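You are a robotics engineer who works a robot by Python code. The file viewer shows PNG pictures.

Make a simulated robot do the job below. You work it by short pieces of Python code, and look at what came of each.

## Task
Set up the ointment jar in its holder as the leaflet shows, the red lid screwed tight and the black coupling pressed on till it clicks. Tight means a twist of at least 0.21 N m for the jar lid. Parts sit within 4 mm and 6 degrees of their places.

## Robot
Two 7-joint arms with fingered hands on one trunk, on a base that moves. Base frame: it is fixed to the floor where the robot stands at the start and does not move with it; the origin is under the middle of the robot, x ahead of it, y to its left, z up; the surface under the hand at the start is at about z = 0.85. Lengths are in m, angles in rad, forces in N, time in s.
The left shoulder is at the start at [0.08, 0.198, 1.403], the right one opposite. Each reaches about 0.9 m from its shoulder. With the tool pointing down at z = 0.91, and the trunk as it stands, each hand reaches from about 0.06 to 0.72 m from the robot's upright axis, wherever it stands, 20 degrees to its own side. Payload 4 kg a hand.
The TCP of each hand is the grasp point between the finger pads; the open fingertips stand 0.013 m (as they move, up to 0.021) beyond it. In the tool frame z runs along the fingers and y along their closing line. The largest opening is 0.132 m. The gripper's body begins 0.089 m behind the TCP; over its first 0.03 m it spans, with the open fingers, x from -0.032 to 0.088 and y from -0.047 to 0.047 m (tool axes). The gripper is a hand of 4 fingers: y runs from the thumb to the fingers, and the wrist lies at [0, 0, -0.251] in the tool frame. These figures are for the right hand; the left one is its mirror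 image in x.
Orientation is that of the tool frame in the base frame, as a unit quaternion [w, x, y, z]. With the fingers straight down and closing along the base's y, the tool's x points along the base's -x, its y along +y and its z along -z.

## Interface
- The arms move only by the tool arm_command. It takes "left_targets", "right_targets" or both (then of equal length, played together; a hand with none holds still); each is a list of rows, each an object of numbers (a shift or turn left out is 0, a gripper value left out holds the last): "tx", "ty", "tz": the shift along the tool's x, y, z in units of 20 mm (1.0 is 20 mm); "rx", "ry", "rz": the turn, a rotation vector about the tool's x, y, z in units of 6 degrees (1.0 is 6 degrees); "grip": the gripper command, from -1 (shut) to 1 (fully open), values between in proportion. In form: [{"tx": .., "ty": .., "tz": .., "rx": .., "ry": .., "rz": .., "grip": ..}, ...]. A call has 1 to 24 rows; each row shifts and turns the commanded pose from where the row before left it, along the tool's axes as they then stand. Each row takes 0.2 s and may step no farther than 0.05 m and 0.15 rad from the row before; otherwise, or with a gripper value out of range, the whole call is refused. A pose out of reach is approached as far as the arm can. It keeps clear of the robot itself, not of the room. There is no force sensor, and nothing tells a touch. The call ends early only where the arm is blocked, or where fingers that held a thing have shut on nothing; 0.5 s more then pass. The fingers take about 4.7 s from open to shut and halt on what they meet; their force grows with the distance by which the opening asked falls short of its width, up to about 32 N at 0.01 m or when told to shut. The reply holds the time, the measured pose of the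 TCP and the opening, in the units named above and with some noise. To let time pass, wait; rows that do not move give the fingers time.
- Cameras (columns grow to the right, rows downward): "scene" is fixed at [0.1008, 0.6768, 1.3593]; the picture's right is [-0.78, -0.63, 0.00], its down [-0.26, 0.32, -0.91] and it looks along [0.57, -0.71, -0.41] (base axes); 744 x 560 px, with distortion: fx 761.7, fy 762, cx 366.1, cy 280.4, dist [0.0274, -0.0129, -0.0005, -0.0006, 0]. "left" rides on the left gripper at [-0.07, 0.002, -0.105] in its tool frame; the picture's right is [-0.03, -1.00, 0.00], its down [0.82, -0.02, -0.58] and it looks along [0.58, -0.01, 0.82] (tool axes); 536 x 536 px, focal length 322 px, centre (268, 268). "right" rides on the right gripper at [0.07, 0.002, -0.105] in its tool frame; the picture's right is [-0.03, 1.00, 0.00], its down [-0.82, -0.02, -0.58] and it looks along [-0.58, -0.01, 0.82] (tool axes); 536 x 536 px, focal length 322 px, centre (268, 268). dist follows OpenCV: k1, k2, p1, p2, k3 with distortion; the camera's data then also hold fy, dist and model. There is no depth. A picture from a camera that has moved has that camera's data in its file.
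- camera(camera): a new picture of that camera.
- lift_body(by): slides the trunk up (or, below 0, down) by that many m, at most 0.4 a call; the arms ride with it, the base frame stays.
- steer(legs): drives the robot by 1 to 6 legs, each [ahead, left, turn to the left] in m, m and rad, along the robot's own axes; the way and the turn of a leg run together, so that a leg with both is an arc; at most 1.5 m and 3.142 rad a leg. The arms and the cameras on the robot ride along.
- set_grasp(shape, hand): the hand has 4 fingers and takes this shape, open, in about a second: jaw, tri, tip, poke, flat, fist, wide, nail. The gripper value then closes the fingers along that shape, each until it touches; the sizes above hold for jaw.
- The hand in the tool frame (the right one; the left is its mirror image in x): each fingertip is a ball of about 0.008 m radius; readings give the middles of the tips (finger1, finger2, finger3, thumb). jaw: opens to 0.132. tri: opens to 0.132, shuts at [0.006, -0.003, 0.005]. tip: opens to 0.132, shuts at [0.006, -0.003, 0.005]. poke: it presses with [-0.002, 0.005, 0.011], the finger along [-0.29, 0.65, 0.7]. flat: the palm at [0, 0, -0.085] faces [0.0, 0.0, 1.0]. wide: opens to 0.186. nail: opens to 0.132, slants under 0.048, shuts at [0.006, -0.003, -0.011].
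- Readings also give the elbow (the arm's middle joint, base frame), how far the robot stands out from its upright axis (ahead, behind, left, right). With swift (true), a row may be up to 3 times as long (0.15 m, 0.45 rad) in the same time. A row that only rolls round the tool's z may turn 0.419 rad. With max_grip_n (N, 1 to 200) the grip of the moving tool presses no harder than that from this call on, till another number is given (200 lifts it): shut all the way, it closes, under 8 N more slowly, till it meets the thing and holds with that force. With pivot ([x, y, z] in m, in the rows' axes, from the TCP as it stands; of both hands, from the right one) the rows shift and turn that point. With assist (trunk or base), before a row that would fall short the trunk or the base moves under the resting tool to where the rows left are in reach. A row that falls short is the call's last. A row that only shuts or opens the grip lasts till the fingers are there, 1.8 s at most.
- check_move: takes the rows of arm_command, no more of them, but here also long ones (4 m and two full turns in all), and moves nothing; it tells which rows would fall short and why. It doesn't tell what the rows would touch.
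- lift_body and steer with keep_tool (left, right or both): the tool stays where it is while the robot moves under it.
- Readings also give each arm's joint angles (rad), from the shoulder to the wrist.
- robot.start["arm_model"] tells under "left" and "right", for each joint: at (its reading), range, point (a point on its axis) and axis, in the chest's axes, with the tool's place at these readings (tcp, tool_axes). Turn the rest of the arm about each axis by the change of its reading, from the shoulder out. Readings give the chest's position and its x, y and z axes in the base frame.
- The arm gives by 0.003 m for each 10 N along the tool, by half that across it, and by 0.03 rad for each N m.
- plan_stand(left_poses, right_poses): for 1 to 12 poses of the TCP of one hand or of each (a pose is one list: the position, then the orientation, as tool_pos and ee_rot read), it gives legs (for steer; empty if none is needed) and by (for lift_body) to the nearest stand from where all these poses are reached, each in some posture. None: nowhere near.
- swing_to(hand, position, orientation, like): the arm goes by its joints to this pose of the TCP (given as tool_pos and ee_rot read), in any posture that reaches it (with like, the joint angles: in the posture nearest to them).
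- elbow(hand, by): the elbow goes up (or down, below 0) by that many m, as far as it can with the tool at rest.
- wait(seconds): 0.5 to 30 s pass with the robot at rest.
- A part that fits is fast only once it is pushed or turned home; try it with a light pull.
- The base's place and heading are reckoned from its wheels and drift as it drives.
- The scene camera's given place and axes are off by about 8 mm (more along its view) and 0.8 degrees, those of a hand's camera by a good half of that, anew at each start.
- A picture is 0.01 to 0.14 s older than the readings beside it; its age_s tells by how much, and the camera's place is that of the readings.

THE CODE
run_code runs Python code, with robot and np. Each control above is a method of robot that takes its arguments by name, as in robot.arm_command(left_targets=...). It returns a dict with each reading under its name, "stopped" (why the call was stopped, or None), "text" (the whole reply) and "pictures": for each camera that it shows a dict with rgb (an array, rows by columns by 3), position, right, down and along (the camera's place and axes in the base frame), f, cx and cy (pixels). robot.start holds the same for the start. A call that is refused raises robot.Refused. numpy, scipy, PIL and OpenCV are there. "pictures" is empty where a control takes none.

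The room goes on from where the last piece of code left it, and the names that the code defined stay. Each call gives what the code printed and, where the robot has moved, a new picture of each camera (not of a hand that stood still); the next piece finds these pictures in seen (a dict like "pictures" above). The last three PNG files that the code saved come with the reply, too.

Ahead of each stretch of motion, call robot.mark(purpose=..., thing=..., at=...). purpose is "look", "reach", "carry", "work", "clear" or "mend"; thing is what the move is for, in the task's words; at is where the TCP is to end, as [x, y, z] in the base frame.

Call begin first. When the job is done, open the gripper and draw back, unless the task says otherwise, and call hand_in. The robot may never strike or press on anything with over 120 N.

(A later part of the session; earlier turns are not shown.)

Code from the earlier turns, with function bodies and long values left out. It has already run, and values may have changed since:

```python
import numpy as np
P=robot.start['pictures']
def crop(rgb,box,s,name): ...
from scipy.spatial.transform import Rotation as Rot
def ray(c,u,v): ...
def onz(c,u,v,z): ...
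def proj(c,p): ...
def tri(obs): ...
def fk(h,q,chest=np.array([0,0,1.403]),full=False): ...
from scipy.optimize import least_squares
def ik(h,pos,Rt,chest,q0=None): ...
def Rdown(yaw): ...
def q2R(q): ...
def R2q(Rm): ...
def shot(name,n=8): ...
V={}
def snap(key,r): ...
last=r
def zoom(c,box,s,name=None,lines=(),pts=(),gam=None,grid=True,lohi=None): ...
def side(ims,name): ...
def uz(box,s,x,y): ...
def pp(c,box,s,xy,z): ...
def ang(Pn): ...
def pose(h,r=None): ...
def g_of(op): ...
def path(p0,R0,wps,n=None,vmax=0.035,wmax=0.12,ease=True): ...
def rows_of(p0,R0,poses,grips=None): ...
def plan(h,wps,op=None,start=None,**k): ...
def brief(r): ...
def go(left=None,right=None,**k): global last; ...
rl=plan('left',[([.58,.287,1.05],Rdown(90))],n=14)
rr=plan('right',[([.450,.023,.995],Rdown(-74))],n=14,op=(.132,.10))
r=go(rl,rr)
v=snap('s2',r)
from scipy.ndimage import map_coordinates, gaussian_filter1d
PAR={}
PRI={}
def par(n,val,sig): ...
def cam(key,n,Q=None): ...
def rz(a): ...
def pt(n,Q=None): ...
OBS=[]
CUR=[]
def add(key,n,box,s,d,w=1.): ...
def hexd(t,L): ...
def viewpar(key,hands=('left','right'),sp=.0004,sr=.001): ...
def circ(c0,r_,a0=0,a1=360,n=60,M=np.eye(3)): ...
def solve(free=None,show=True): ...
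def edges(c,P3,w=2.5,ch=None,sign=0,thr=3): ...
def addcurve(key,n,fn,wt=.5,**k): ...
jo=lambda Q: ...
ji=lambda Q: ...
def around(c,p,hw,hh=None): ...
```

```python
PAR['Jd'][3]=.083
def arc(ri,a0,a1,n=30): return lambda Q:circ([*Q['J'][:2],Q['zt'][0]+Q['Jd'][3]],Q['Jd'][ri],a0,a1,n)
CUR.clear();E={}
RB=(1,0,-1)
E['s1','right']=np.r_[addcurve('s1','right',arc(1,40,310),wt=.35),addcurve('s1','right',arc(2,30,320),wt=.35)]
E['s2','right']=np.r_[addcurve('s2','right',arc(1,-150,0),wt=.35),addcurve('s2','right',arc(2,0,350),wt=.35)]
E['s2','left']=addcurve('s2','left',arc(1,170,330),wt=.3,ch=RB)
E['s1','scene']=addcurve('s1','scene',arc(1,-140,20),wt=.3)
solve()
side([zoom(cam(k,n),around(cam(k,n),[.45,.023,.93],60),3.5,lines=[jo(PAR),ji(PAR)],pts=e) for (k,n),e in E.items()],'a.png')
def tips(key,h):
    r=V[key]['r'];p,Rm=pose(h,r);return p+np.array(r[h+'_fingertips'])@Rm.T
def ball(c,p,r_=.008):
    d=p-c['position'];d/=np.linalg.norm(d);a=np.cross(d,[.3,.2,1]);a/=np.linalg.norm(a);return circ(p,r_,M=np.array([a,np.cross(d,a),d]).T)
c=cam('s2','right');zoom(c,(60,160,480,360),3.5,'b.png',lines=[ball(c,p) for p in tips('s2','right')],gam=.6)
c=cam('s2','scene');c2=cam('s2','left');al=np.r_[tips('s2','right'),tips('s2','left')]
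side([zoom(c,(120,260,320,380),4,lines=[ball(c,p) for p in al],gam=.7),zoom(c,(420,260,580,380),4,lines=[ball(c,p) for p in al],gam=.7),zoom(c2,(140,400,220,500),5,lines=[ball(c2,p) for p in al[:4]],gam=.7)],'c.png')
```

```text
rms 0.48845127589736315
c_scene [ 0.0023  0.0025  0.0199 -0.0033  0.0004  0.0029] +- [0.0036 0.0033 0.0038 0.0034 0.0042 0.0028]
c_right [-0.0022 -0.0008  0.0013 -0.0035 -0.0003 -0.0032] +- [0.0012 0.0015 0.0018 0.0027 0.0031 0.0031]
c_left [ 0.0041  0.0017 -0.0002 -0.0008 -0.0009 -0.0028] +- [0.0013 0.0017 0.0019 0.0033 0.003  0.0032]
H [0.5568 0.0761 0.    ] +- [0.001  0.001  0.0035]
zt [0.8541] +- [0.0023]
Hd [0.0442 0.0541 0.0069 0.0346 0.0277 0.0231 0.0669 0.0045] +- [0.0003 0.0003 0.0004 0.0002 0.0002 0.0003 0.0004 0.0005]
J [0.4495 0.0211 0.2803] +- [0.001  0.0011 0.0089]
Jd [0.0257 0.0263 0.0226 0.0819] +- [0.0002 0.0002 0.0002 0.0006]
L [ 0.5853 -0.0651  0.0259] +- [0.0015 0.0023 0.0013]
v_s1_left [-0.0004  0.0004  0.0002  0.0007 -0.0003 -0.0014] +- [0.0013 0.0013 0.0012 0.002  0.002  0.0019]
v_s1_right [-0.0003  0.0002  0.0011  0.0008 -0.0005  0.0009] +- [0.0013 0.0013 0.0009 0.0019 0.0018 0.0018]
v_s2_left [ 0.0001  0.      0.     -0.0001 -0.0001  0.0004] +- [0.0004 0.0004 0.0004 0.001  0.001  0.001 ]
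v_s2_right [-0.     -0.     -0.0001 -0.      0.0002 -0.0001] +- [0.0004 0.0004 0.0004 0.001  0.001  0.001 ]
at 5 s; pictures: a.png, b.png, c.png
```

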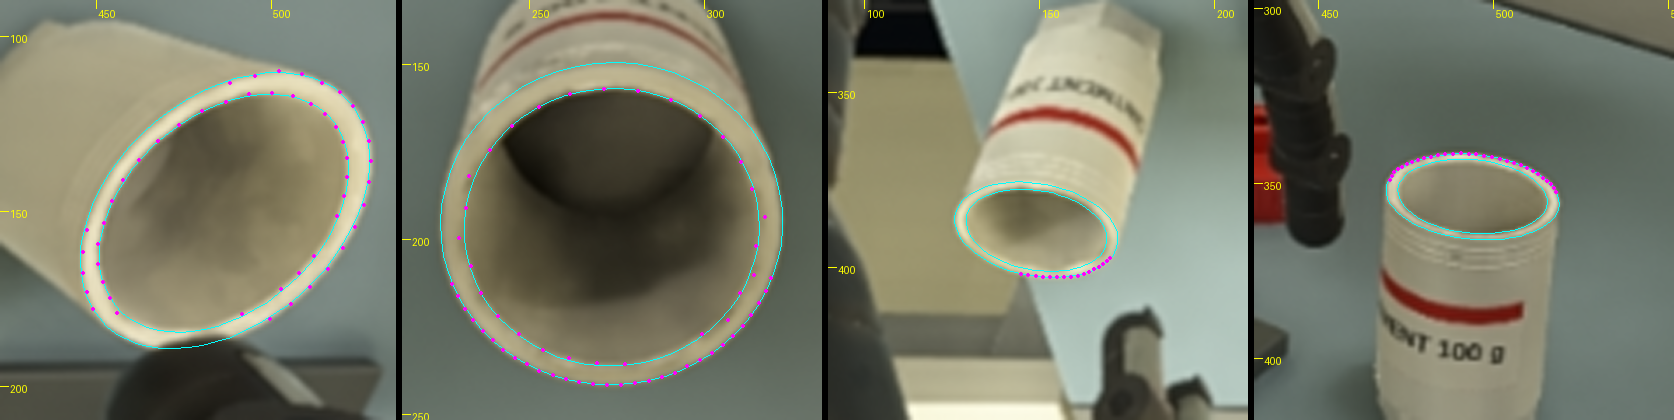

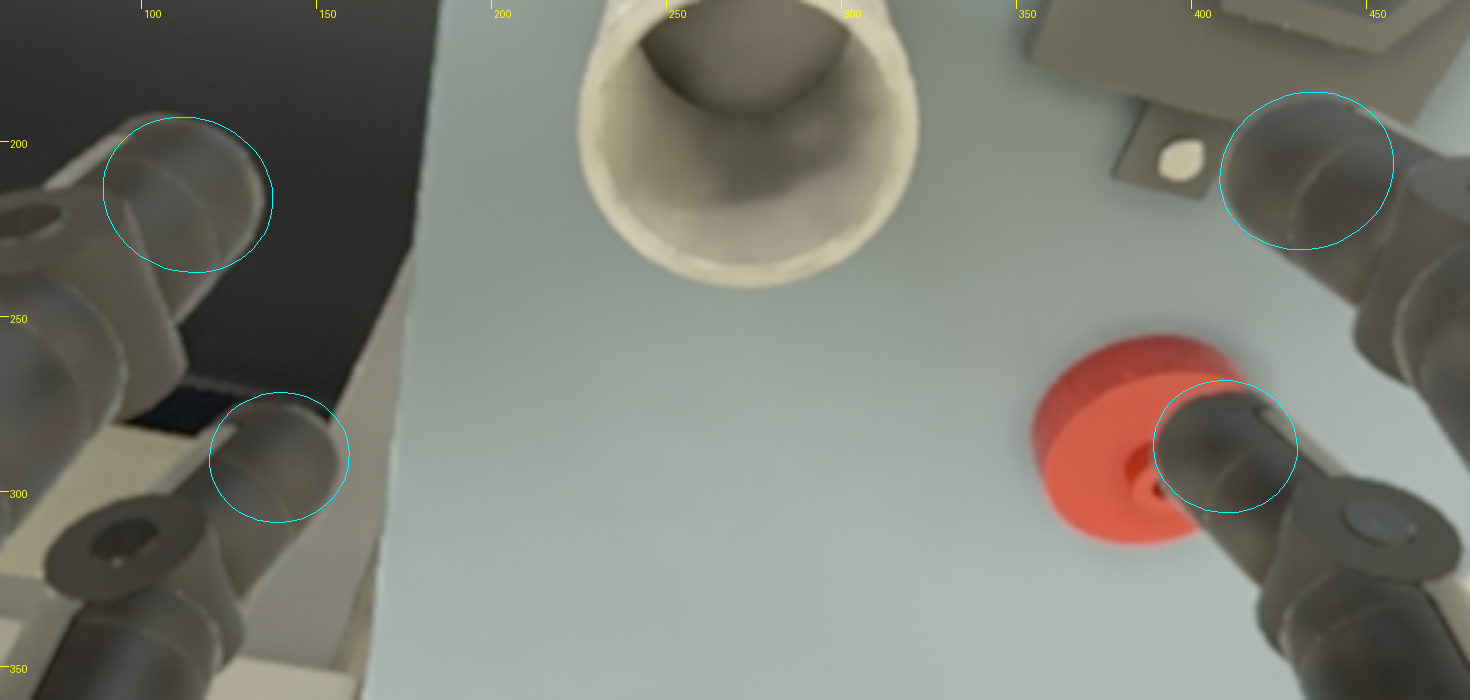

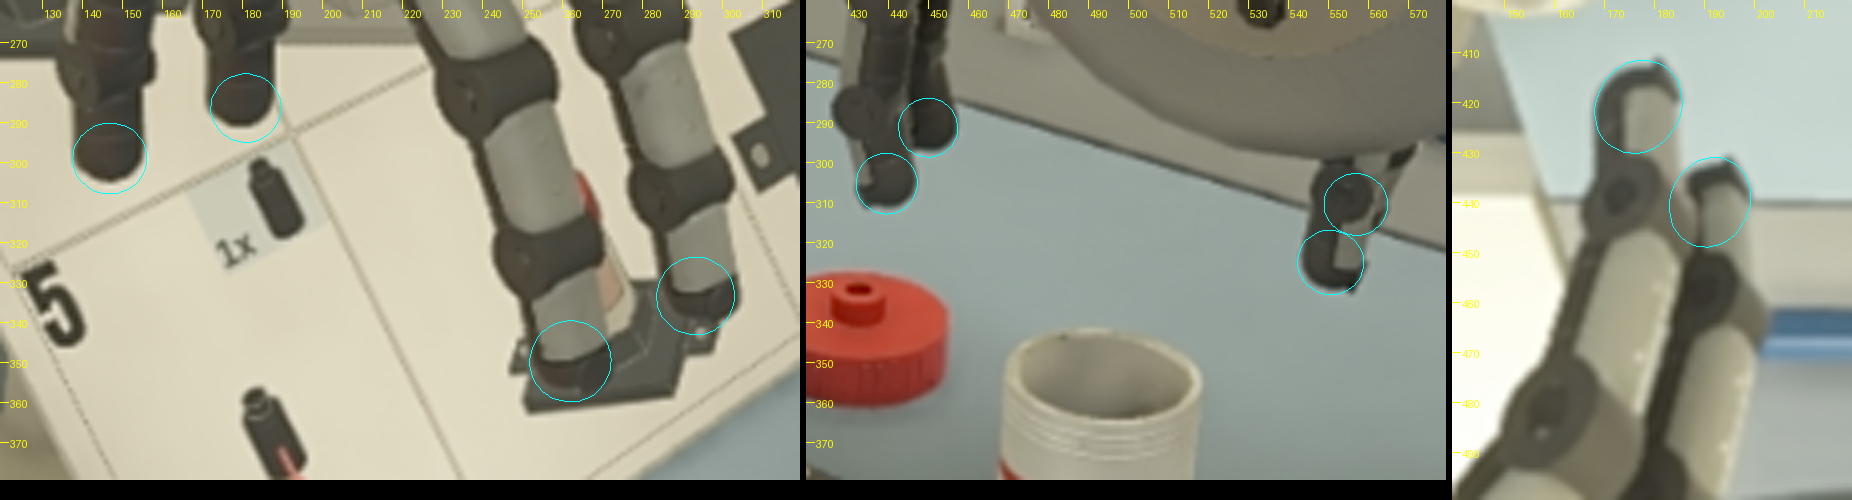

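```python
tgt=[.4495,.0212,.921]
robot.mark(purpose='reach',thing='ointment jar',at=tgt)
rr=plan('right',[(tgt,Rdown(-74))],n=5,op=(.10,.066))+[{'grip':-1}]
r=go(None,rr,max_grip_n=15);print(r['right_fingertips']);v=snap('s3',r)
```

```text
t 9.1 stopped None chest [0.1021, 0.0417, 1.4023]
left [0.5786 0.2868 1.0521] z [ 0. -0. -1.] yaw 90.16 op 0.1319 q [0.113, -0.333, 1.433, 0.935, 1.934, 2.766, -1.323]
right [0.4503 0.0199 0.9205] z [ 0.0016 -0.0012 -1.    ] yaw -74.06 op 0.0358 q [-0.581, -0.517, 0.932, 1.456, 2.244, 2.381, 2.552]
[[0.0183, 0.0251, 0.0052], [-0.0181, 0.0237, 0.0045], [-0.0178, -0.0253, 0.0051], [0.0187, -0.0253, 0.0042]]
at 9 s; pictures: scene, right
```

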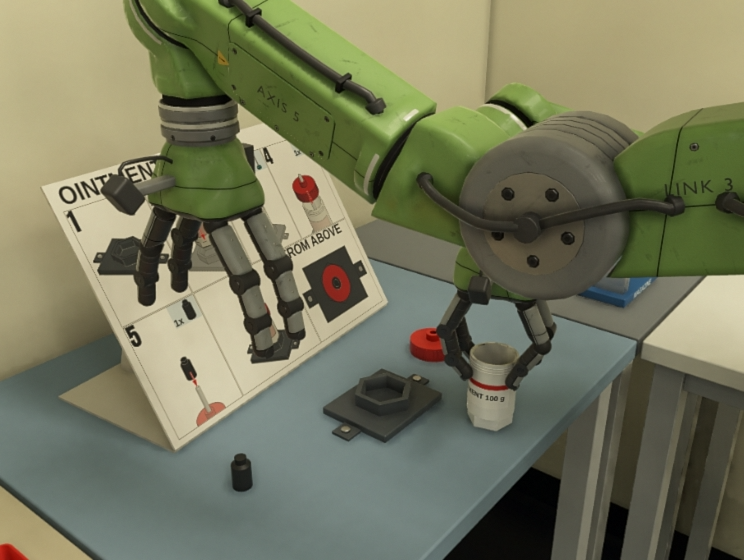

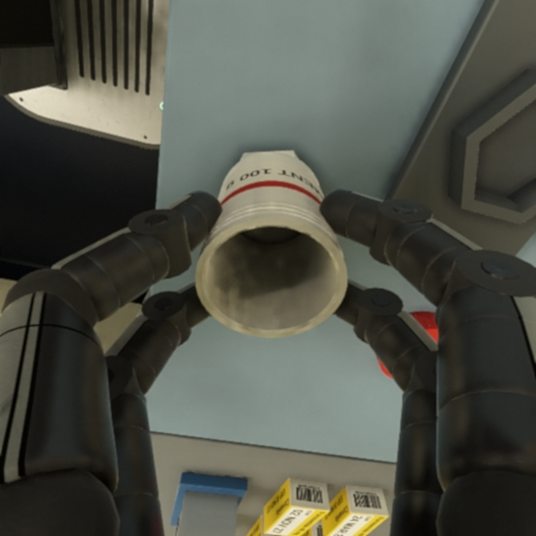

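```python
def camM(c):
    U,_,Vt=np.linalg.svd(np.array([c['right'],c['down'],c['along']]).T);return U@Vt
MNT={}
for h in('left','right'):
    p,Rm=pose(h,robot.start);c=P[h];MNT[h]=(Rm.T@(c['position']-p),Rm.T@camM(c));print(h,MNT[h][0],MNT[h][1].T)
c=last['pictures'].get('right');print(last['pictures'].keys())
if c is not None:
    p,Rm=pose('right');print(Rm.T@(c['position']-p),(Rm.T@camM(c)).T)
for k in('s1','s2','s3'):
    for h in('left','right'):
        c=V[k][h];p,Rm=pose(h,V[k]['r']);print(k,h,c['position'],c['along'],Rm.T@(c['position']-p),Rm.T@c['along'])
side([zoom(cam(k,n),around(cam(k,n),[.45,.023,.91],hw),600/hw/2,lines=[jo(PAR),ji(PAR),np.array([pt(('j',i)) for i in range(7)])]) for k,n,hw in [('s3','right',110),('s3','left',60),('s3','scene',60)]],'a.png')
```

```text
left [-0.0683  0.0018 -0.1056] [[-0.0256 -0.9997  0.002 ]
 [ 0.8155 -0.022  -0.5783]
 [ 0.5781 -0.0131  0.8158]]
right [ 0.0689  0.0031 -0.1059] [[-0.0252  0.9997 -0.0001]
 [-0.816  -0.0207 -0.5776]
 [-0.5774 -0.0145  0.8163]]
dict_keys([])
s1 left [0.5259 0.2078 1.0905] [-0.5818 -0.0183 -0.813 ] [-0.0711  0.0016 -0.1058] [ 0.5786 -0.0155  0.8154]
s1 right [ 0.3842 -0.124   1.1623] [ 0.5742 -0.0139 -0.8186] [ 0.0693  0.0027 -0.104 ] [-0.5774 -0.0146  0.8163]
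s2 left [0.5758 0.3536 1.1563] [ 0.0109 -0.577  -0.8167] [-0.0686  0.0028 -0.1041] [ 0.5781 -0.0138  0.8159]
s2 right [0.4315 0.0896 1.1004] [ 0.1435 -0.5598 -0.8161] [ 0.0693  0.0025 -0.1037] [-0.5777 -0.0148  0.8161]
s3 left [0.5775 0.3541 1.1556] [ 0.0165 -0.5782 -0.8157] [-0.0673  0.0009 -0.1035] [ 0.5782 -0.0149  0.8157]
s3 right [0.433  0.0888 1.0246] [ 0.1461 -0.5589 -0.8162] [ 0.0708  0.0024 -0.1042] [-0.5762 -0.014   0.8171]
at 9 s; pictures: a.png
```

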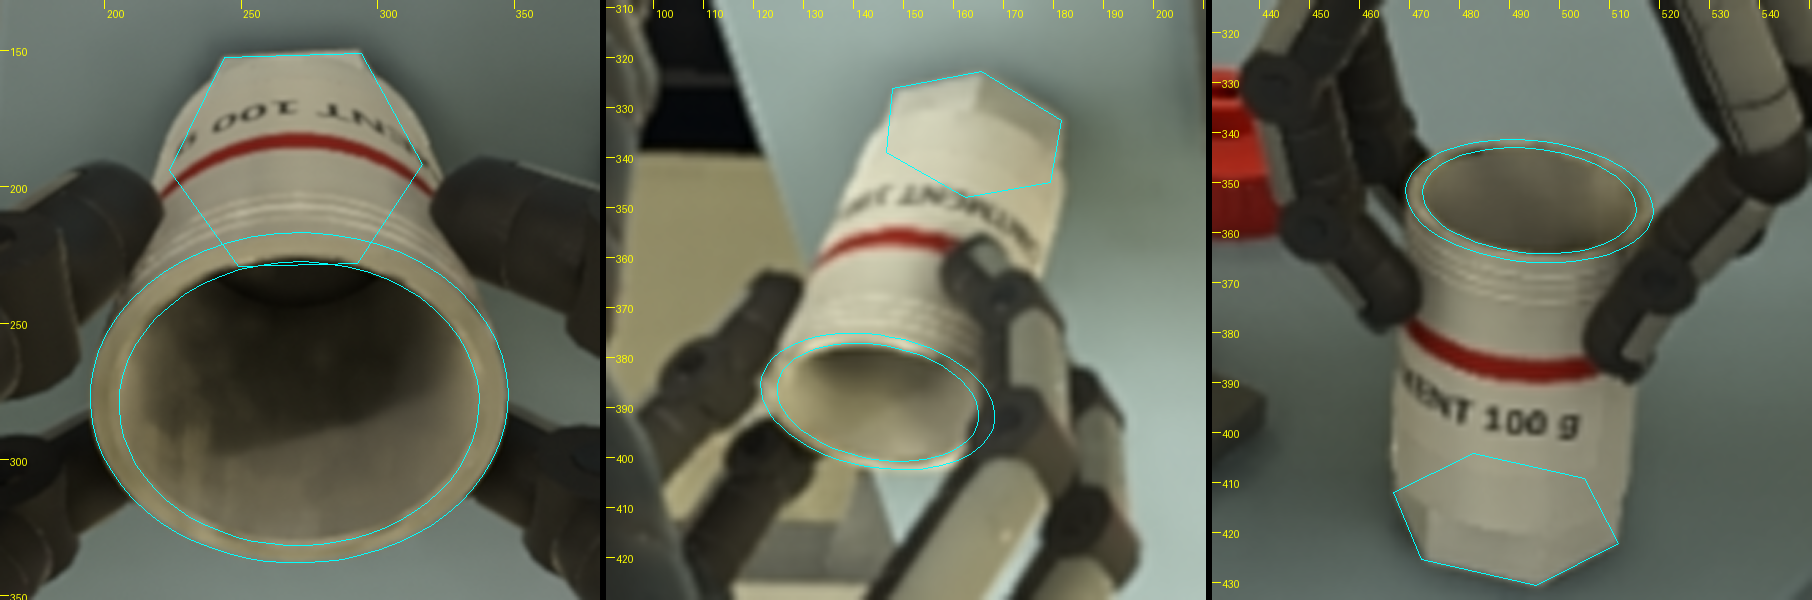

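```python
def orth(M):
    U,_,Vt=np.linalg.svd(M);return U@Vt
MNT['right']=(np.array([.0698,.0022,-.1046]),orth(np.array([[-.0253,.9997,0],[-.8159,-.0207,-.5777],[-.5775,-.0146,.8162]]).T))
MNT['left']=(np.array([-.0698,.0022,-.1046]),orth(np.array([[-.0253,-.9997,0],[.8157,-.0207,-.5780],[.5779,-.0146,.8160]]).T))
def tool_of(c,h):
    Rm=camM(c)@MNT[h][1].T;return c['position']-Rm@MNT[h][0],Rm
def now(h): return tool_of(robot.camera(camera=h)['pictures'][h],h)
def yaw_of(Rm): return np.degrees(np.arctan2(-Rm[0,1],Rm[1,1]))
def brief(r):
    print('t',r['t'],'stopped',r['stopped'],'chest',r['chest position'])
    for h in ('left','right'):
        p,Rm=now(h);print(h,p,'(read',r[h+'_tool_pos'],') z',Rm[:,2],'yaw %.2f'%yaw_of(Rm),'op',r[h+'_opening'],'q',r[h+'_joint angles'])
def plan(h,wps,op=None,start=None,**k):
    p0,R0=start or now(h);ps=path(p0,R0,wps,**k)
    g=None if op is None else np.linspace(g_of(op[0]),g_of(op[1]),len(ps)+1)[1:]
    return rows_of(p0,R0,ps,g)
viewpar('s3')
addcurve('s3','right',arc(1,-120,-30),wt=.3);addcurve('s3','right',arc(2,30,180),wt=.3)
solve(show=['H','J','zt','Jd','c_right','v_s3_right'])
p0,R0=now('right');print(p0,yaw_of(R0))
zt=PAR['zt'][0];J=PAR['J'];H=PAR['H']
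jt=R0.T@(np.array([J[0],J[1],zt])-p0);jR=R0.T@rz(J[2]);print(jt)
Rt=rz(H[2]+np.radians(120))@jR.T
over=np.array([H[0],H[1],zt+.029])-Rt@jt;print(over,yaw_of(Rt))
rr=plan('right',[(p0+[0.004,0.002,.03],rz(np.radians(8))@R0),(p0*.45+over*.55+[0,0,.035],rz(np.radians(58))@R0),(over+[0,0,.012],rz(np.radians(-4))@Rt),(over,Rt)],vmax=.02,wmax=.125)
print(len(rr))
robot.mark(purpose='carry',thing='ointment jar',at=over.tolist())
r=go(None,rr);v=snap('s4',r)
```

```text
rms 0.4590917841067541
c_right [-0.0021 -0.0005  0.0014 -0.0026 -0.0005 -0.0035] +- [0.0011 0.0015 0.0018 0.0025 0.0029 0.0031]
H [ 0.5568  0.0762 -0.    ] +- [0.001  0.001  0.0035]
zt [0.854] +- [0.0022]
J [0.4495 0.0212 0.2802] +- [0.001  0.0011 0.0089]
Jd [0.0257 0.0263 0.0226 0.082 ] +- [0.0002 0.0002 0.0002 0.0006]
v_s3_right [ 0.0001 -0.0001  0.0001 -0.     -0.      0.    ] +- [0.0003 0.0003 0.0004 0.001  0.001  0.001 ]
[0.4503 0.0211 0.92  ] -74.10297850050846
[ 0.0002 -0.0009  0.066 ]
[0.5567 0.0769 0.949 ] 29.840420979617782
17
t 11.6 stopped stopped in row 11 (right hand): the held thing left the tool; the commanded pose is now the measured one chest [0.1029, 0.0423, 1.4071]
left [0.5801 0.2845 1.0509] (read [0.5791, 0.2872, 1.0518] ) z [ 0.001  -0.0008 -1.    ] yaw 90.09 op 0.1319 q [0.113, -0.326, 1.398, 0.965, 1.934, 2.766, -1.321]
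right [0.5191 0.0574 0.9721] (read [0.5197, 0.0578, 0.9719] ) z [ 0.0009  0.0063 -1.    ] yaw -7.21 op 0.0134 q [-0.559, -0.337, 1.201, 1.012, 2.246, 2.386, 1.358]
at 12 s; pictures: scene, right
```

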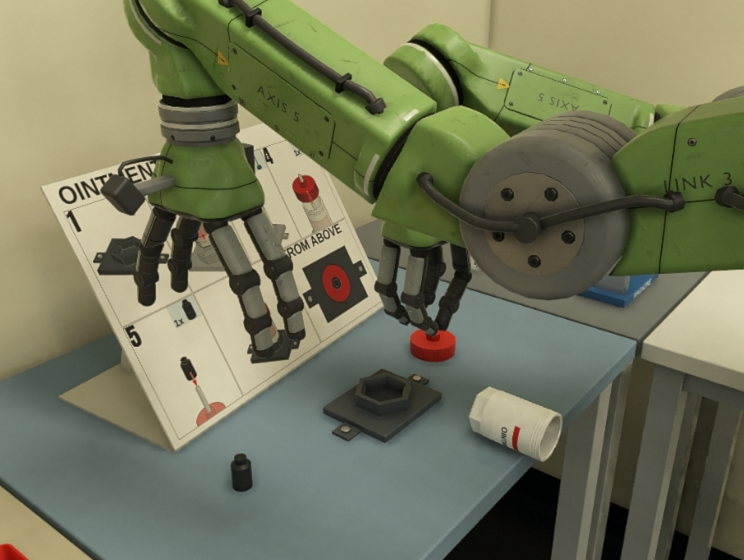

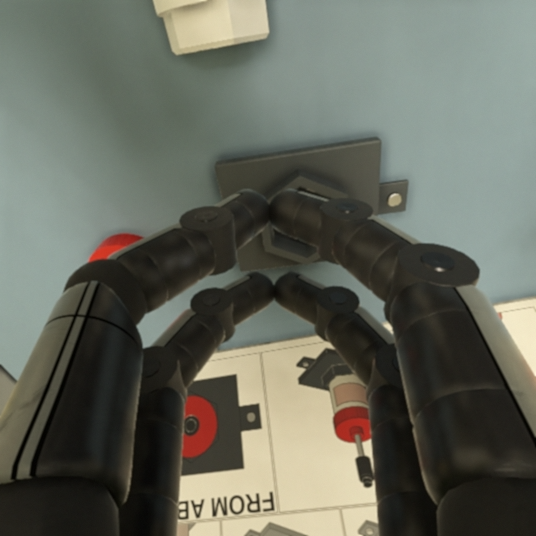

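```python
print(last['text'])
v=snap('s5',last)
print(np.abs(V['s5']['scene']['f32']-V['s4']['scene']['f32'])[380:470,460:570].mean())
zoom(v['scene'],(440,360,600,490),8,'a.png')
zoom(v['left'],(0,200,320,536),4,'b.png')
zoom(v['right'],(100,0,420,330),4,'c.png')
```

```text
t: 11.6
left_tool_pos: [0.5791, 0.2872, 1.0518]
left_ee_rot: [0.001, 0.708, -0.706, 0.001]
left_opening: 0.1319
left_shape: jaw
left_fingertips: [[-0.0175, 0.0737, 0.0049], [0.0176, 0.0741, 0.0049], [0.0188, -0.0732, 0.0059], [-0.0185, -0.0741, 0.0052]]
left_joint angles: [0.113, -0.326, 1.398, 0.965, 1.934, 2.766, -1.321]
left_elbow: [0.289, 0.251, 1.198]
right_tool_pos: [0.5197, 0.0578, 0.9719]
right_ee_rot: [-0.001, 0.063, 0.998, 0.002]
right_opening: 0.0134
right_shape: jaw
right_fingertips: [[0.0177, 0.0078, 0.0036], [-0.0183, 0.01, 0.0018], [-0.0186, -0.0088, 0.0041], [0.0197, -0.0126, 0.0041]]
right_joint angles: [-0.559, -0.337, 1.201, 1.012, 2.246, 2.386, 1.358]
right_elbow: [0.2608, -0.1032, 1.1683]
right joints allow a turn about the tool's z of: [1.92, -4.538]
trunk travel left (down, up): [-0.817, 0.023]
robot x, y, heading: [0.0989, 0.0462, 0.0]
stands out: [0.563, 0.275, 0.339, 0.306]
chest position: [0.1029, 0.0423, 1.4071]
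chest axes: [[1.0, 0.0018, -0.0023], [-0.0018, 1.0, -0.0009], [0.0023, 0.0009, 1.0]]
stopped in row 11 (right hand): the held thing left the tool; the commanded pose is now the measured one
3.058939393939394
at 12 s; pictures: a.png, b.png, c.png
```

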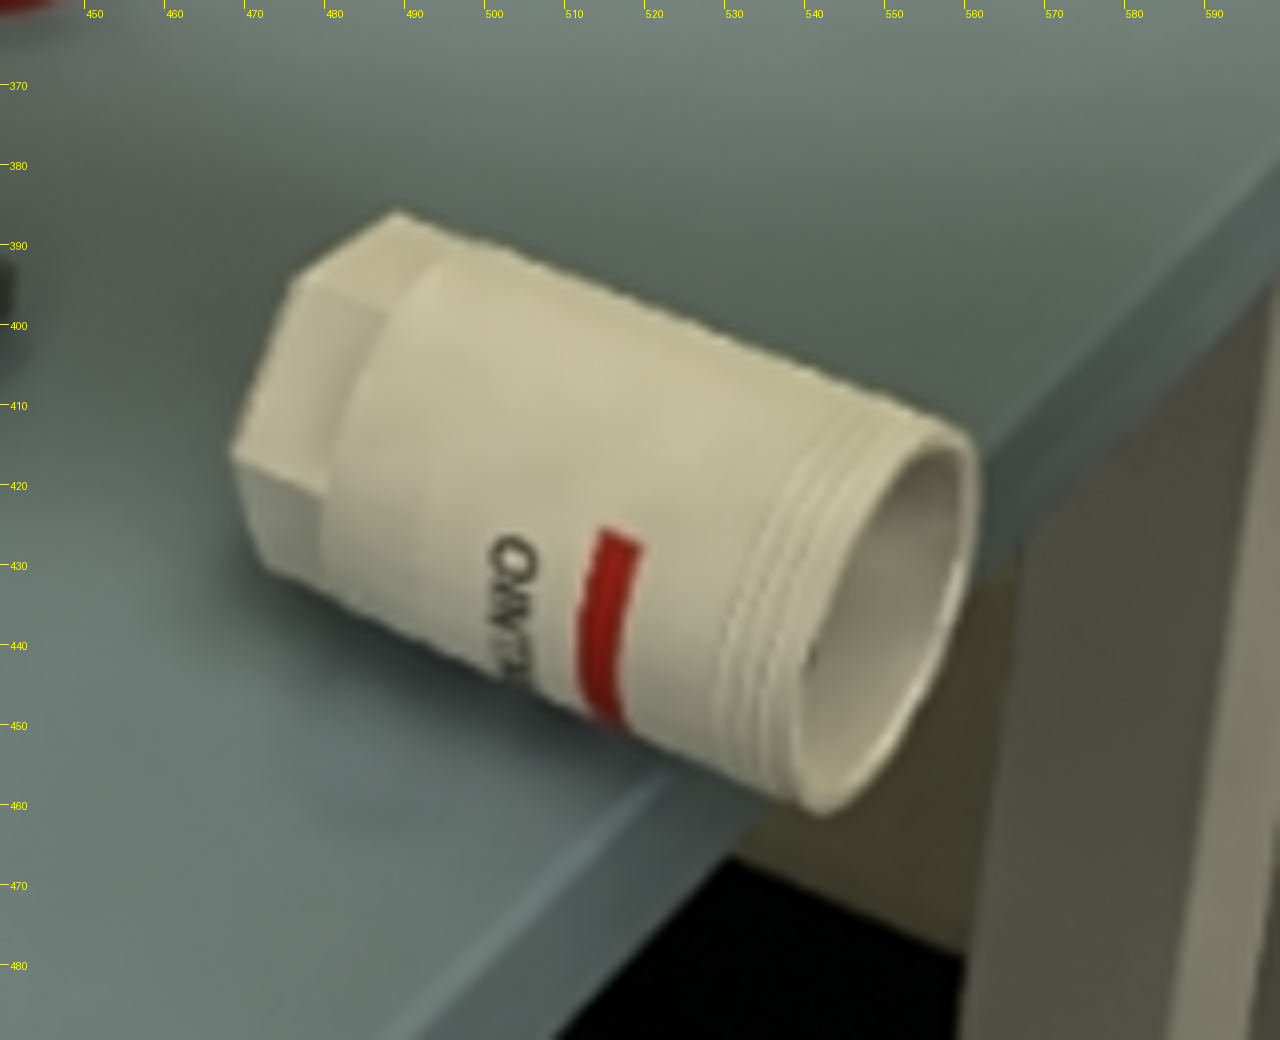

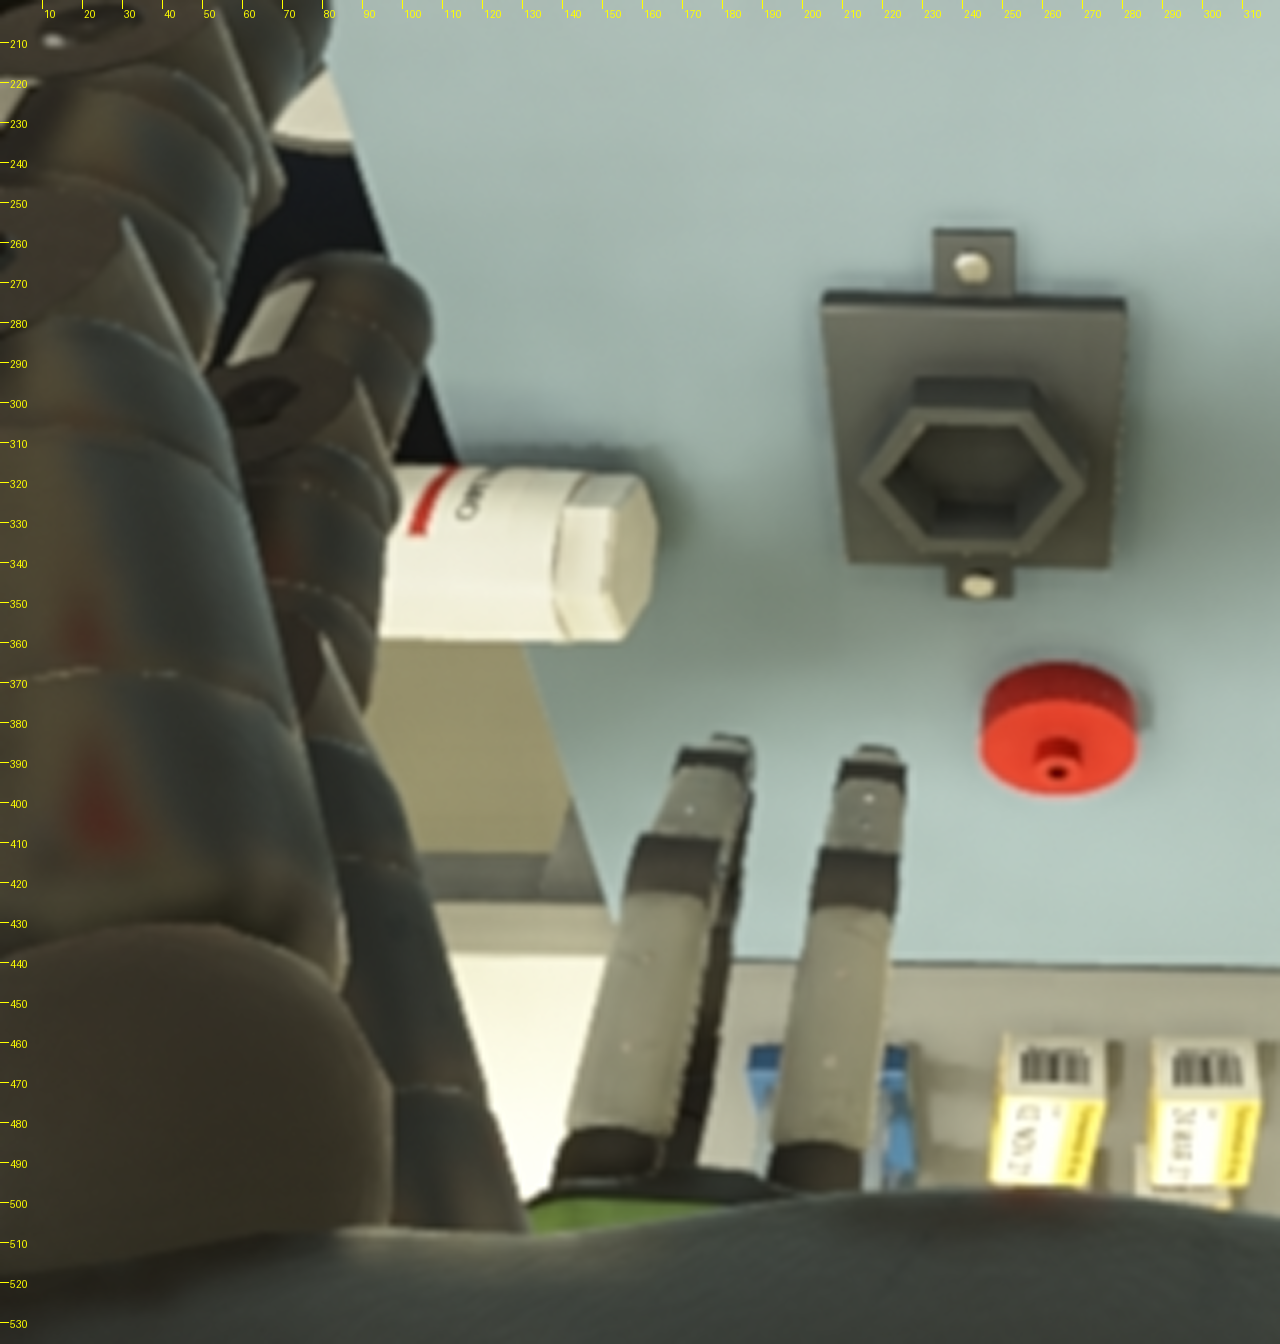

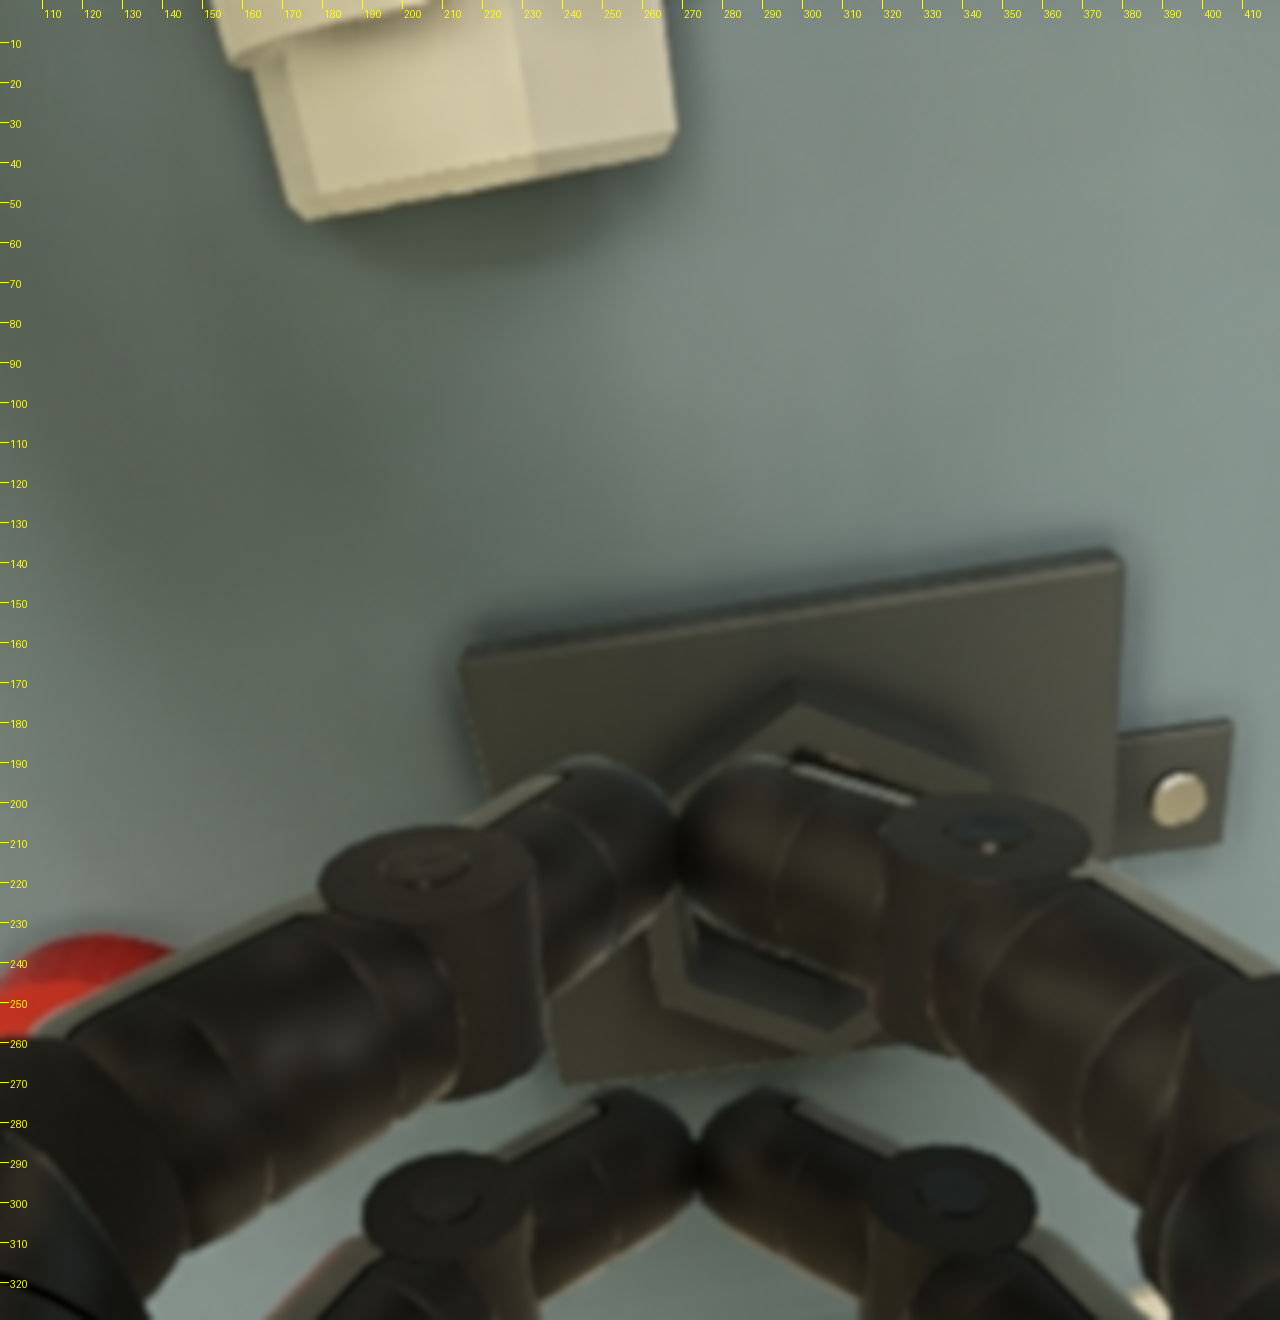

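```python
a=shot('scene');print('change',np.abs(a['f32']-V['s5']['scene']['f32'])[380:470,460:570].mean())
ims=[]
for k,n,box,s in [('s3','right',(120,150,420,350),4)]:
    c=cam(k,n);ims.append(zoom(c,box,s,lines=[ball(c,p) for p in tips(k,'right')],gam=.6))
def tips(key,h):
    r=V[key]['r'];p,Rm=tool_of(V[key][h],h);return p+np.array(r[h+'_fingertips'])@Rm.T
c=cam('s3','right');zoom(c,(120,150,420,350),4.5,'a.png',lines=[ball(c,p) for p in tips('s3','right')],gam=.55)
c=cam('s3','scene');c2=cam('s3','left')
side([zoom(c,(425,280,565,440),6,lines=[ball(c,p) for p in tips('s3','right')],gam=.6),zoom(c2,(80,310,220,470),6,lines=[ball(c2,p) for p in tips('s3','right')],gam=.7)],'b.png')
print(V['s3']['r']['text'])
```

```text
change 0.30893939393939396
t: 9.1
left_tool_pos: [0.5786, 0.2868, 1.0521]
left_ee_rot: [0.0, 0.708, -0.706, 0.0]
left_opening: 0.1319
left_shape: jaw
left_fingertips: [[-0.0175, 0.0737, 0.0049], [0.0176, 0.0741, 0.0049], [0.0188, -0.0732, 0.0059], [-0.0185, -0.0741, 0.0052]]
left_joint angles: [0.113, -0.333, 1.433, 0.935, 1.934, 2.766, -1.323]
left_elbow: [0.289, 0.251, 1.198]
right_tool_pos: [0.4503, 0.0199, 0.9205]
right_ee_rot: [0.001, 0.602, 0.798, 0.0]
right_opening: 0.0358
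right_shape: jaw
right_fingertips: [[0.0183, 0.0251, 0.0052], [-0.0181, 0.0237, 0.0045], [-0.0178, -0.0253, 0.0051], [0.0187, -0.0253, 0.0042]]
right_joint angles: [-0.581, -0.517, 0.932, 1.456, 2.244, 2.381, 2.552]
right_elbow: [0.1957, -0.1453, 1.1173]
right joints allow a turn about the tool's z of: [0.524, -5.76]
trunk travel left (down, up): [-0.813, 0.027]
robot x, y, heading: [0.0989, 0.0462, 0.0]
stands out: [0.563, 0.275, 0.338, 0.322]
chest position: [0.1021, 0.0417, 1.4023]
chest axes: [[1.0, 0.0018, -0.0016], [-0.0018, 1.0, -0.0004], [0.0016, 0.0004, 1.0]]
at 12 s; pictures: a.png, b.png
```

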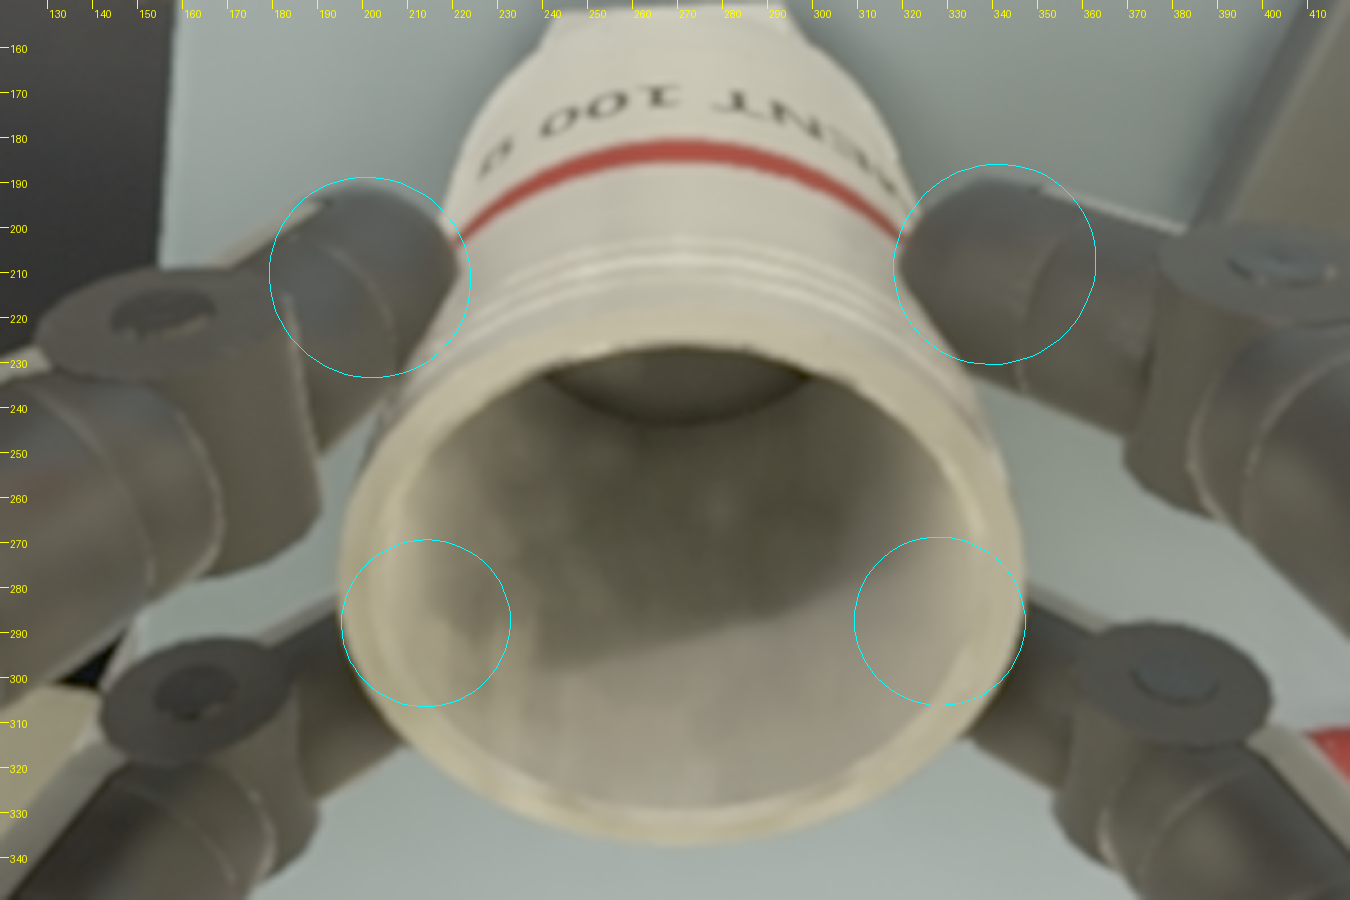

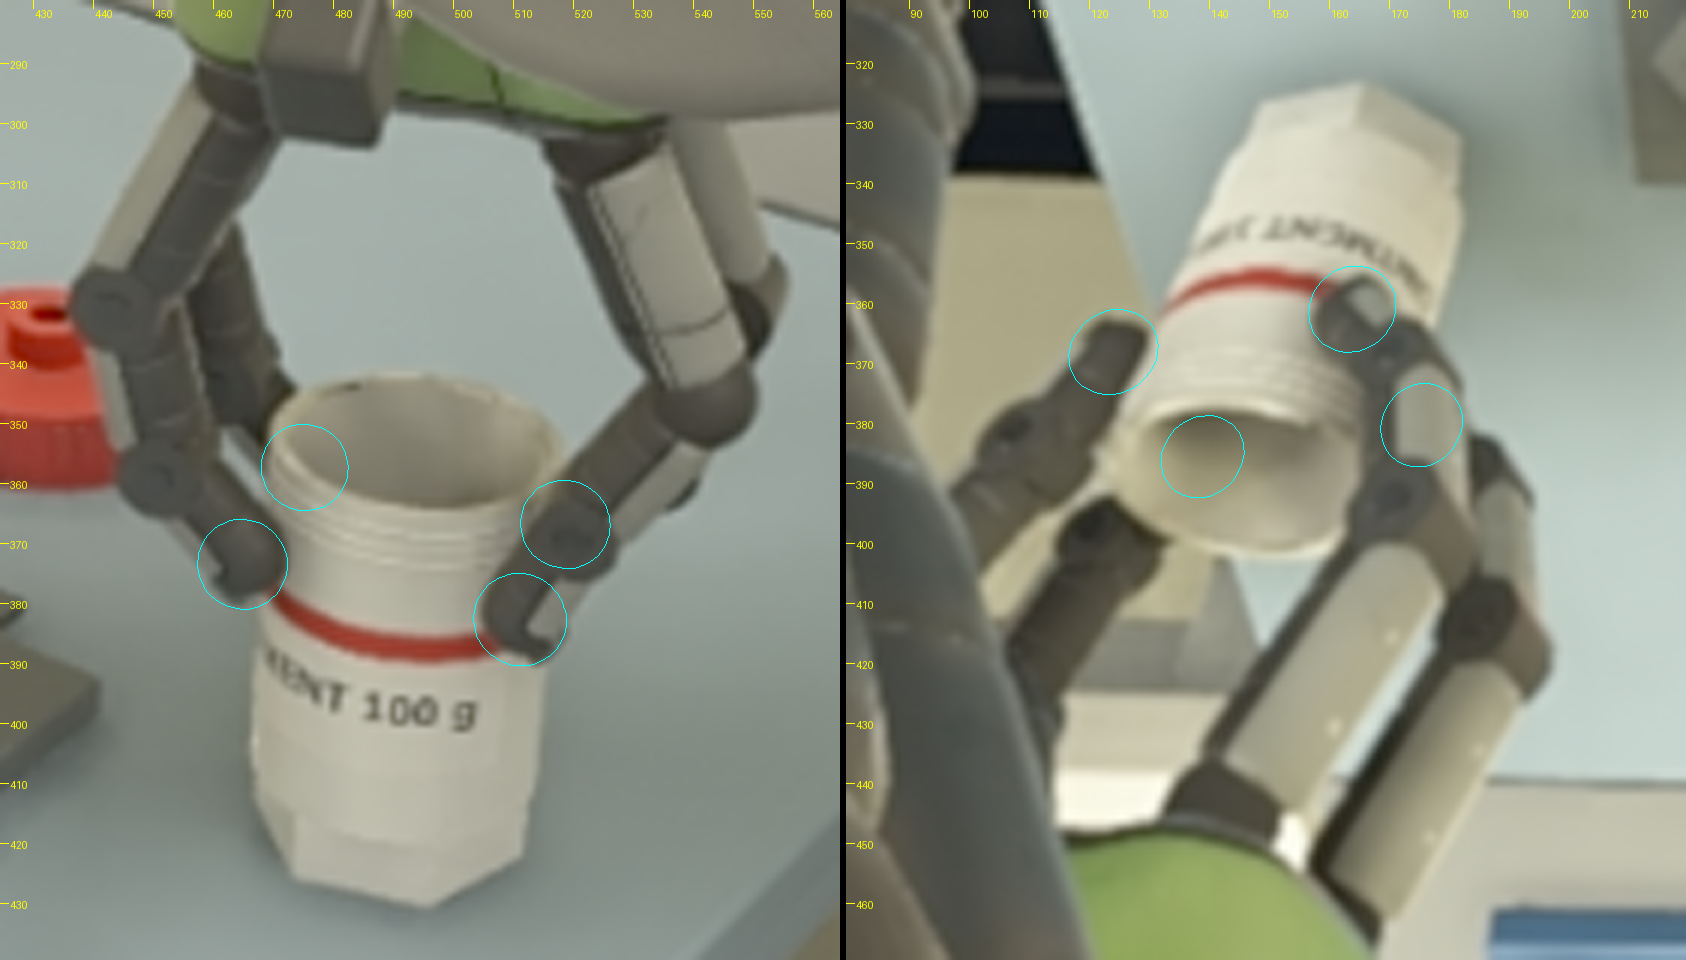

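```python
viewpar('s5')
add('s5','right',(100,0),4,{('pt',-1,-1):(460,662),('pt',-1,1):(1125,564),('pt',1,-1):(562,1087),('o',3):(801,704),('i',3):(798,746),('o',0):(825,1055),('o',5):(660,1003),('i',0):(831,1030),('i',5):(686,985),('s',1):(1179,799)})
add('s5','left',(0,200),4,{('pt',-1,1):(821,305),('pt',1,1):(1128,311),('pt',1,-1):(1110,568),('pt',-1,-1):(847,562),('s',1):(972,268),('s',-1):(979,586),('lid',):(1058,772)},w=.8)
# lying jar: foot centre, rotation; local x = label side, local z = toward the mouth
R00=np.array([[0,np.cos(np.radians(-35)),np.sin(np.radians(-35))],[0,0,0],[-1,0,0]]);R00[1]=np.cross(R00[2],R00[0]);R00=R00.T
par('JL',[.448,.04,.88,0,0,0],[.05]*3+[.3]*3)
def jpose(Q,n='JL',R_=None): return Q[n][:3],Rot.from_rotvec(Q[n][3:]).as_matrix()@(R00 if R_ is None else R_)
def jv(k,n='JL',z=0,R_=None):
    def f(Q):
        p,M=jpose(Q,n,R_);return p+M@(rz(k*np.pi/3)@[Q['Jd'][0],0,z])
    return f
for k in range(6): print(k,jv(k)(PAR),[proj(cam('s5',n),jv(k)(PAR))[0].round() for n in('scene','left','right')])
def jar_lines(p,M):
    d=PAR['Jd'];return [np.array([p+M@(rz(k*np.pi/3)@[d[0],0,0]) for k in range(7)]),circ(p+M[:,2]*d[3],d[1],M=M),circ(p+M[:,2]*d[3],d[2],M=M)]
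```

```text
0 [0.448  0.0611 0.8653] [array([472., 426.]), array([155., 321.]), array([257.,  35.])]
1 [0.448  0.0378 0.8544] [array([483., 424.]), array([161., 327.]), array([217.,  43.])]
2 [0.448  0.0167 0.8691] [array([493., 404.]), array([160., 347.]), array([174.,  51.])]
3 [0.448  0.0189 0.8947] [array([494., 386.]), array([154., 361.]), array([166.,  52.])]
4 [0.448  0.0422 0.9056] [array([483., 386.]), array([148., 356.]), array([212.,  43.])]
5 [0.448  0.0633 0.8909] [array([472., 407.]), array([149., 335.]), array([261.,  34.])]
at 12 s; pictures: none, as the robot has not moved
```

```python
z_=.0012
add('s5','right',(100,0),4,{jv(2,z=z_):(287,205),jv(3,z=z_):(318,196),jv(4,z=z_):(533,153),jv(5,z=z_):(678,130)},w=.7)
add('s5','scene',(440,360),8,{jv(0,z=z_):(265,570),jv(5,z=z_):(229,450),jv(4,z=z_):(293,281),jv(3,z=z_):(398,209)})
add('s5','left',(0,200),4,{jv(5,z=z_):(610,506),jv(4,z=z_):(602,592),jv(3,z=z_):(622,641),jv(0,z=z_):(638,475)},w=.5)
solve(free=['JL'])
def rimf(n,ri,a0,a1,R_=None,N=30):
    def f(Q):
        p,M=jpose(Q,n,R_);return circ(p+M[:,2]*Q['Jd'][3],Q['Jd'][ri],a0,a1,N,M)
    return f
e=addcurve('s5','scene',rimf('JL',1,30,190),wt=.4,w=3)
solve()
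p,M=jpose(PAR);print(M,np.degrees(np.arctan2(M[2,0],M[1,0])))
c=cam('s5','scene');print('edge',[onz(c,*uz((440,360),8,*q),PAR['zt'][0]) for q in [(400,1030),(660,775),(1270,170)]])
side([zoom(cam('s5',n),around(cam('s5',n),p+M[:,2]*zz,hw),600/hw/2,lines=jar_lines(p,M),pts=e if n=='scene' else ()) for n,hw,zz in [('right',80,-.02),('left',60,.03),('scene',60,.04)]],'a.png')
c2=cam('s2','left');print('leaflet left corner',tri([(c,175,451),(c2,370,143)]),'right',tri([(c,387.5,302),(c2,342,406)]))
```

```text
rms 0.8914193921096678
JL [ 0.4493  0.0417  0.8771 -0.3015 -0.0065 -0.0058] +- [0.0002 0.0002 0.0004 0.0126 0.0112 0.0084]
rms 0.5713679007175746
c_scene [ 0.0032  0.0013  0.0191 -0.0046 -0.0011  0.0028] +- [0.0034 0.0031 0.0033 0.0032 0.004  0.0026]
c_right [-0.0014  0.0001  0.0021 -0.0022 -0.001  -0.0049] +- [0.0007 0.0013 0.0017 0.0023 0.0027 0.0029]
c_left [ 0.0043  0.0014 -0.0003 -0.0011 -0.0017 -0.0025] +- [0.0012 0.0016 0.0018 0.0031 0.0028 0.0031]
H [ 0.5577  0.0757 -0.0006] +- [0.0006 0.0006 0.0033]
zt [0.8534] +- [0.0022]
Hd [0.0441 0.0542 0.0071 0.0345 0.0278 0.0232 0.067  0.0046] +- [0.0002 0.0002 0.0004 0.0002 0.0001 0.0003 0.0003 0.0004]
J [0.4502 0.0206 0.2826] +- [0.0006 0.0006 0.0089]
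Jd [0.0257 0.0262 0.0226 0.0827] +- [0.0002 0.0002 0.0002 0.0005]
L [ 0.5863 -0.0658  0.0262] +- [0.0011 0.0019 0.0012]
v_s1_left [ 0.0002  0.0003 -0.      0.0008 -0.0006 -0.0014] +- [0.0011 0.0012 0.0011 0.002  0.002  0.0019]
v_s1_right [-0.0003 -0.0008  0.0016  0.0002 -0.0005  0.0004] +- [0.0009 0.001  0.0008 0.0018 0.0018 0.0017]
v_s2_left [ 0.0006 -0.     -0.     -0.0001 -0.0008  0.0013] +- [0.0005 0.0004 0.0004 0.0009 0.001  0.0011]
v_s2_right [-0.0001  0.0001 -0.0001  0.0002  0.0002 -0.0003] +- [0.0003 0.0003 0.0003 0.001  0.001  0.0009]
v_s3_left [ 0.  0.  0. -0. -0.  0.] +- [0.0004 0.0004 0.0004 0.001  0.001  0.001 ]
v_s3_right [-0.     -0.0001  0.0001 -0.0001  0.     -0.    ] +- [0.0003 0.0003 0.0003 0.001  0.001  0.001 ]
v_s5_left [-0.0004 -0.      0.0001 -0.0001  0.0007 -0.0008] +- [0.0004 0.0004 0.0004 0.0009 0.001  0.001 ]
v_s5_right [ 0.      0.0001 -0.0001 -0.     -0.0001  0.0003] +- [0.0004 0.0004 0.0004 0.001  0.001  0.001 ]
JL [ 0.45    0.0421  0.8771 -0.3014 -0.004  -0.0004] +- [0.0006 0.0006 0.0022 0.012  0.0087 0.007 ]
[[ 0.0031  0.0026 -1.    ]
 [ 0.612  -0.7909 -0.0002]
 [-0.7909 -0.612  -0.004 ]] -52.266252628908994
edge [array([0.3885, 0.1243, 0.8534]), array([0.3876, 0.0599, 0.8534]), array([ 0.3861, -0.1283,  0.8534])]
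leaflet left corner (array([0.6743, 0.2794, 0.855 ]), [np.float64(0.0008342338013813944), np.float64(0.000834233801381237)]) right (array([ 0.7116, -0.1343,  0.8572]), [np.float64(0.00010493952186033617), np.float64(0.00010493952186038824)])
at 12 s; pictures: a.png
```

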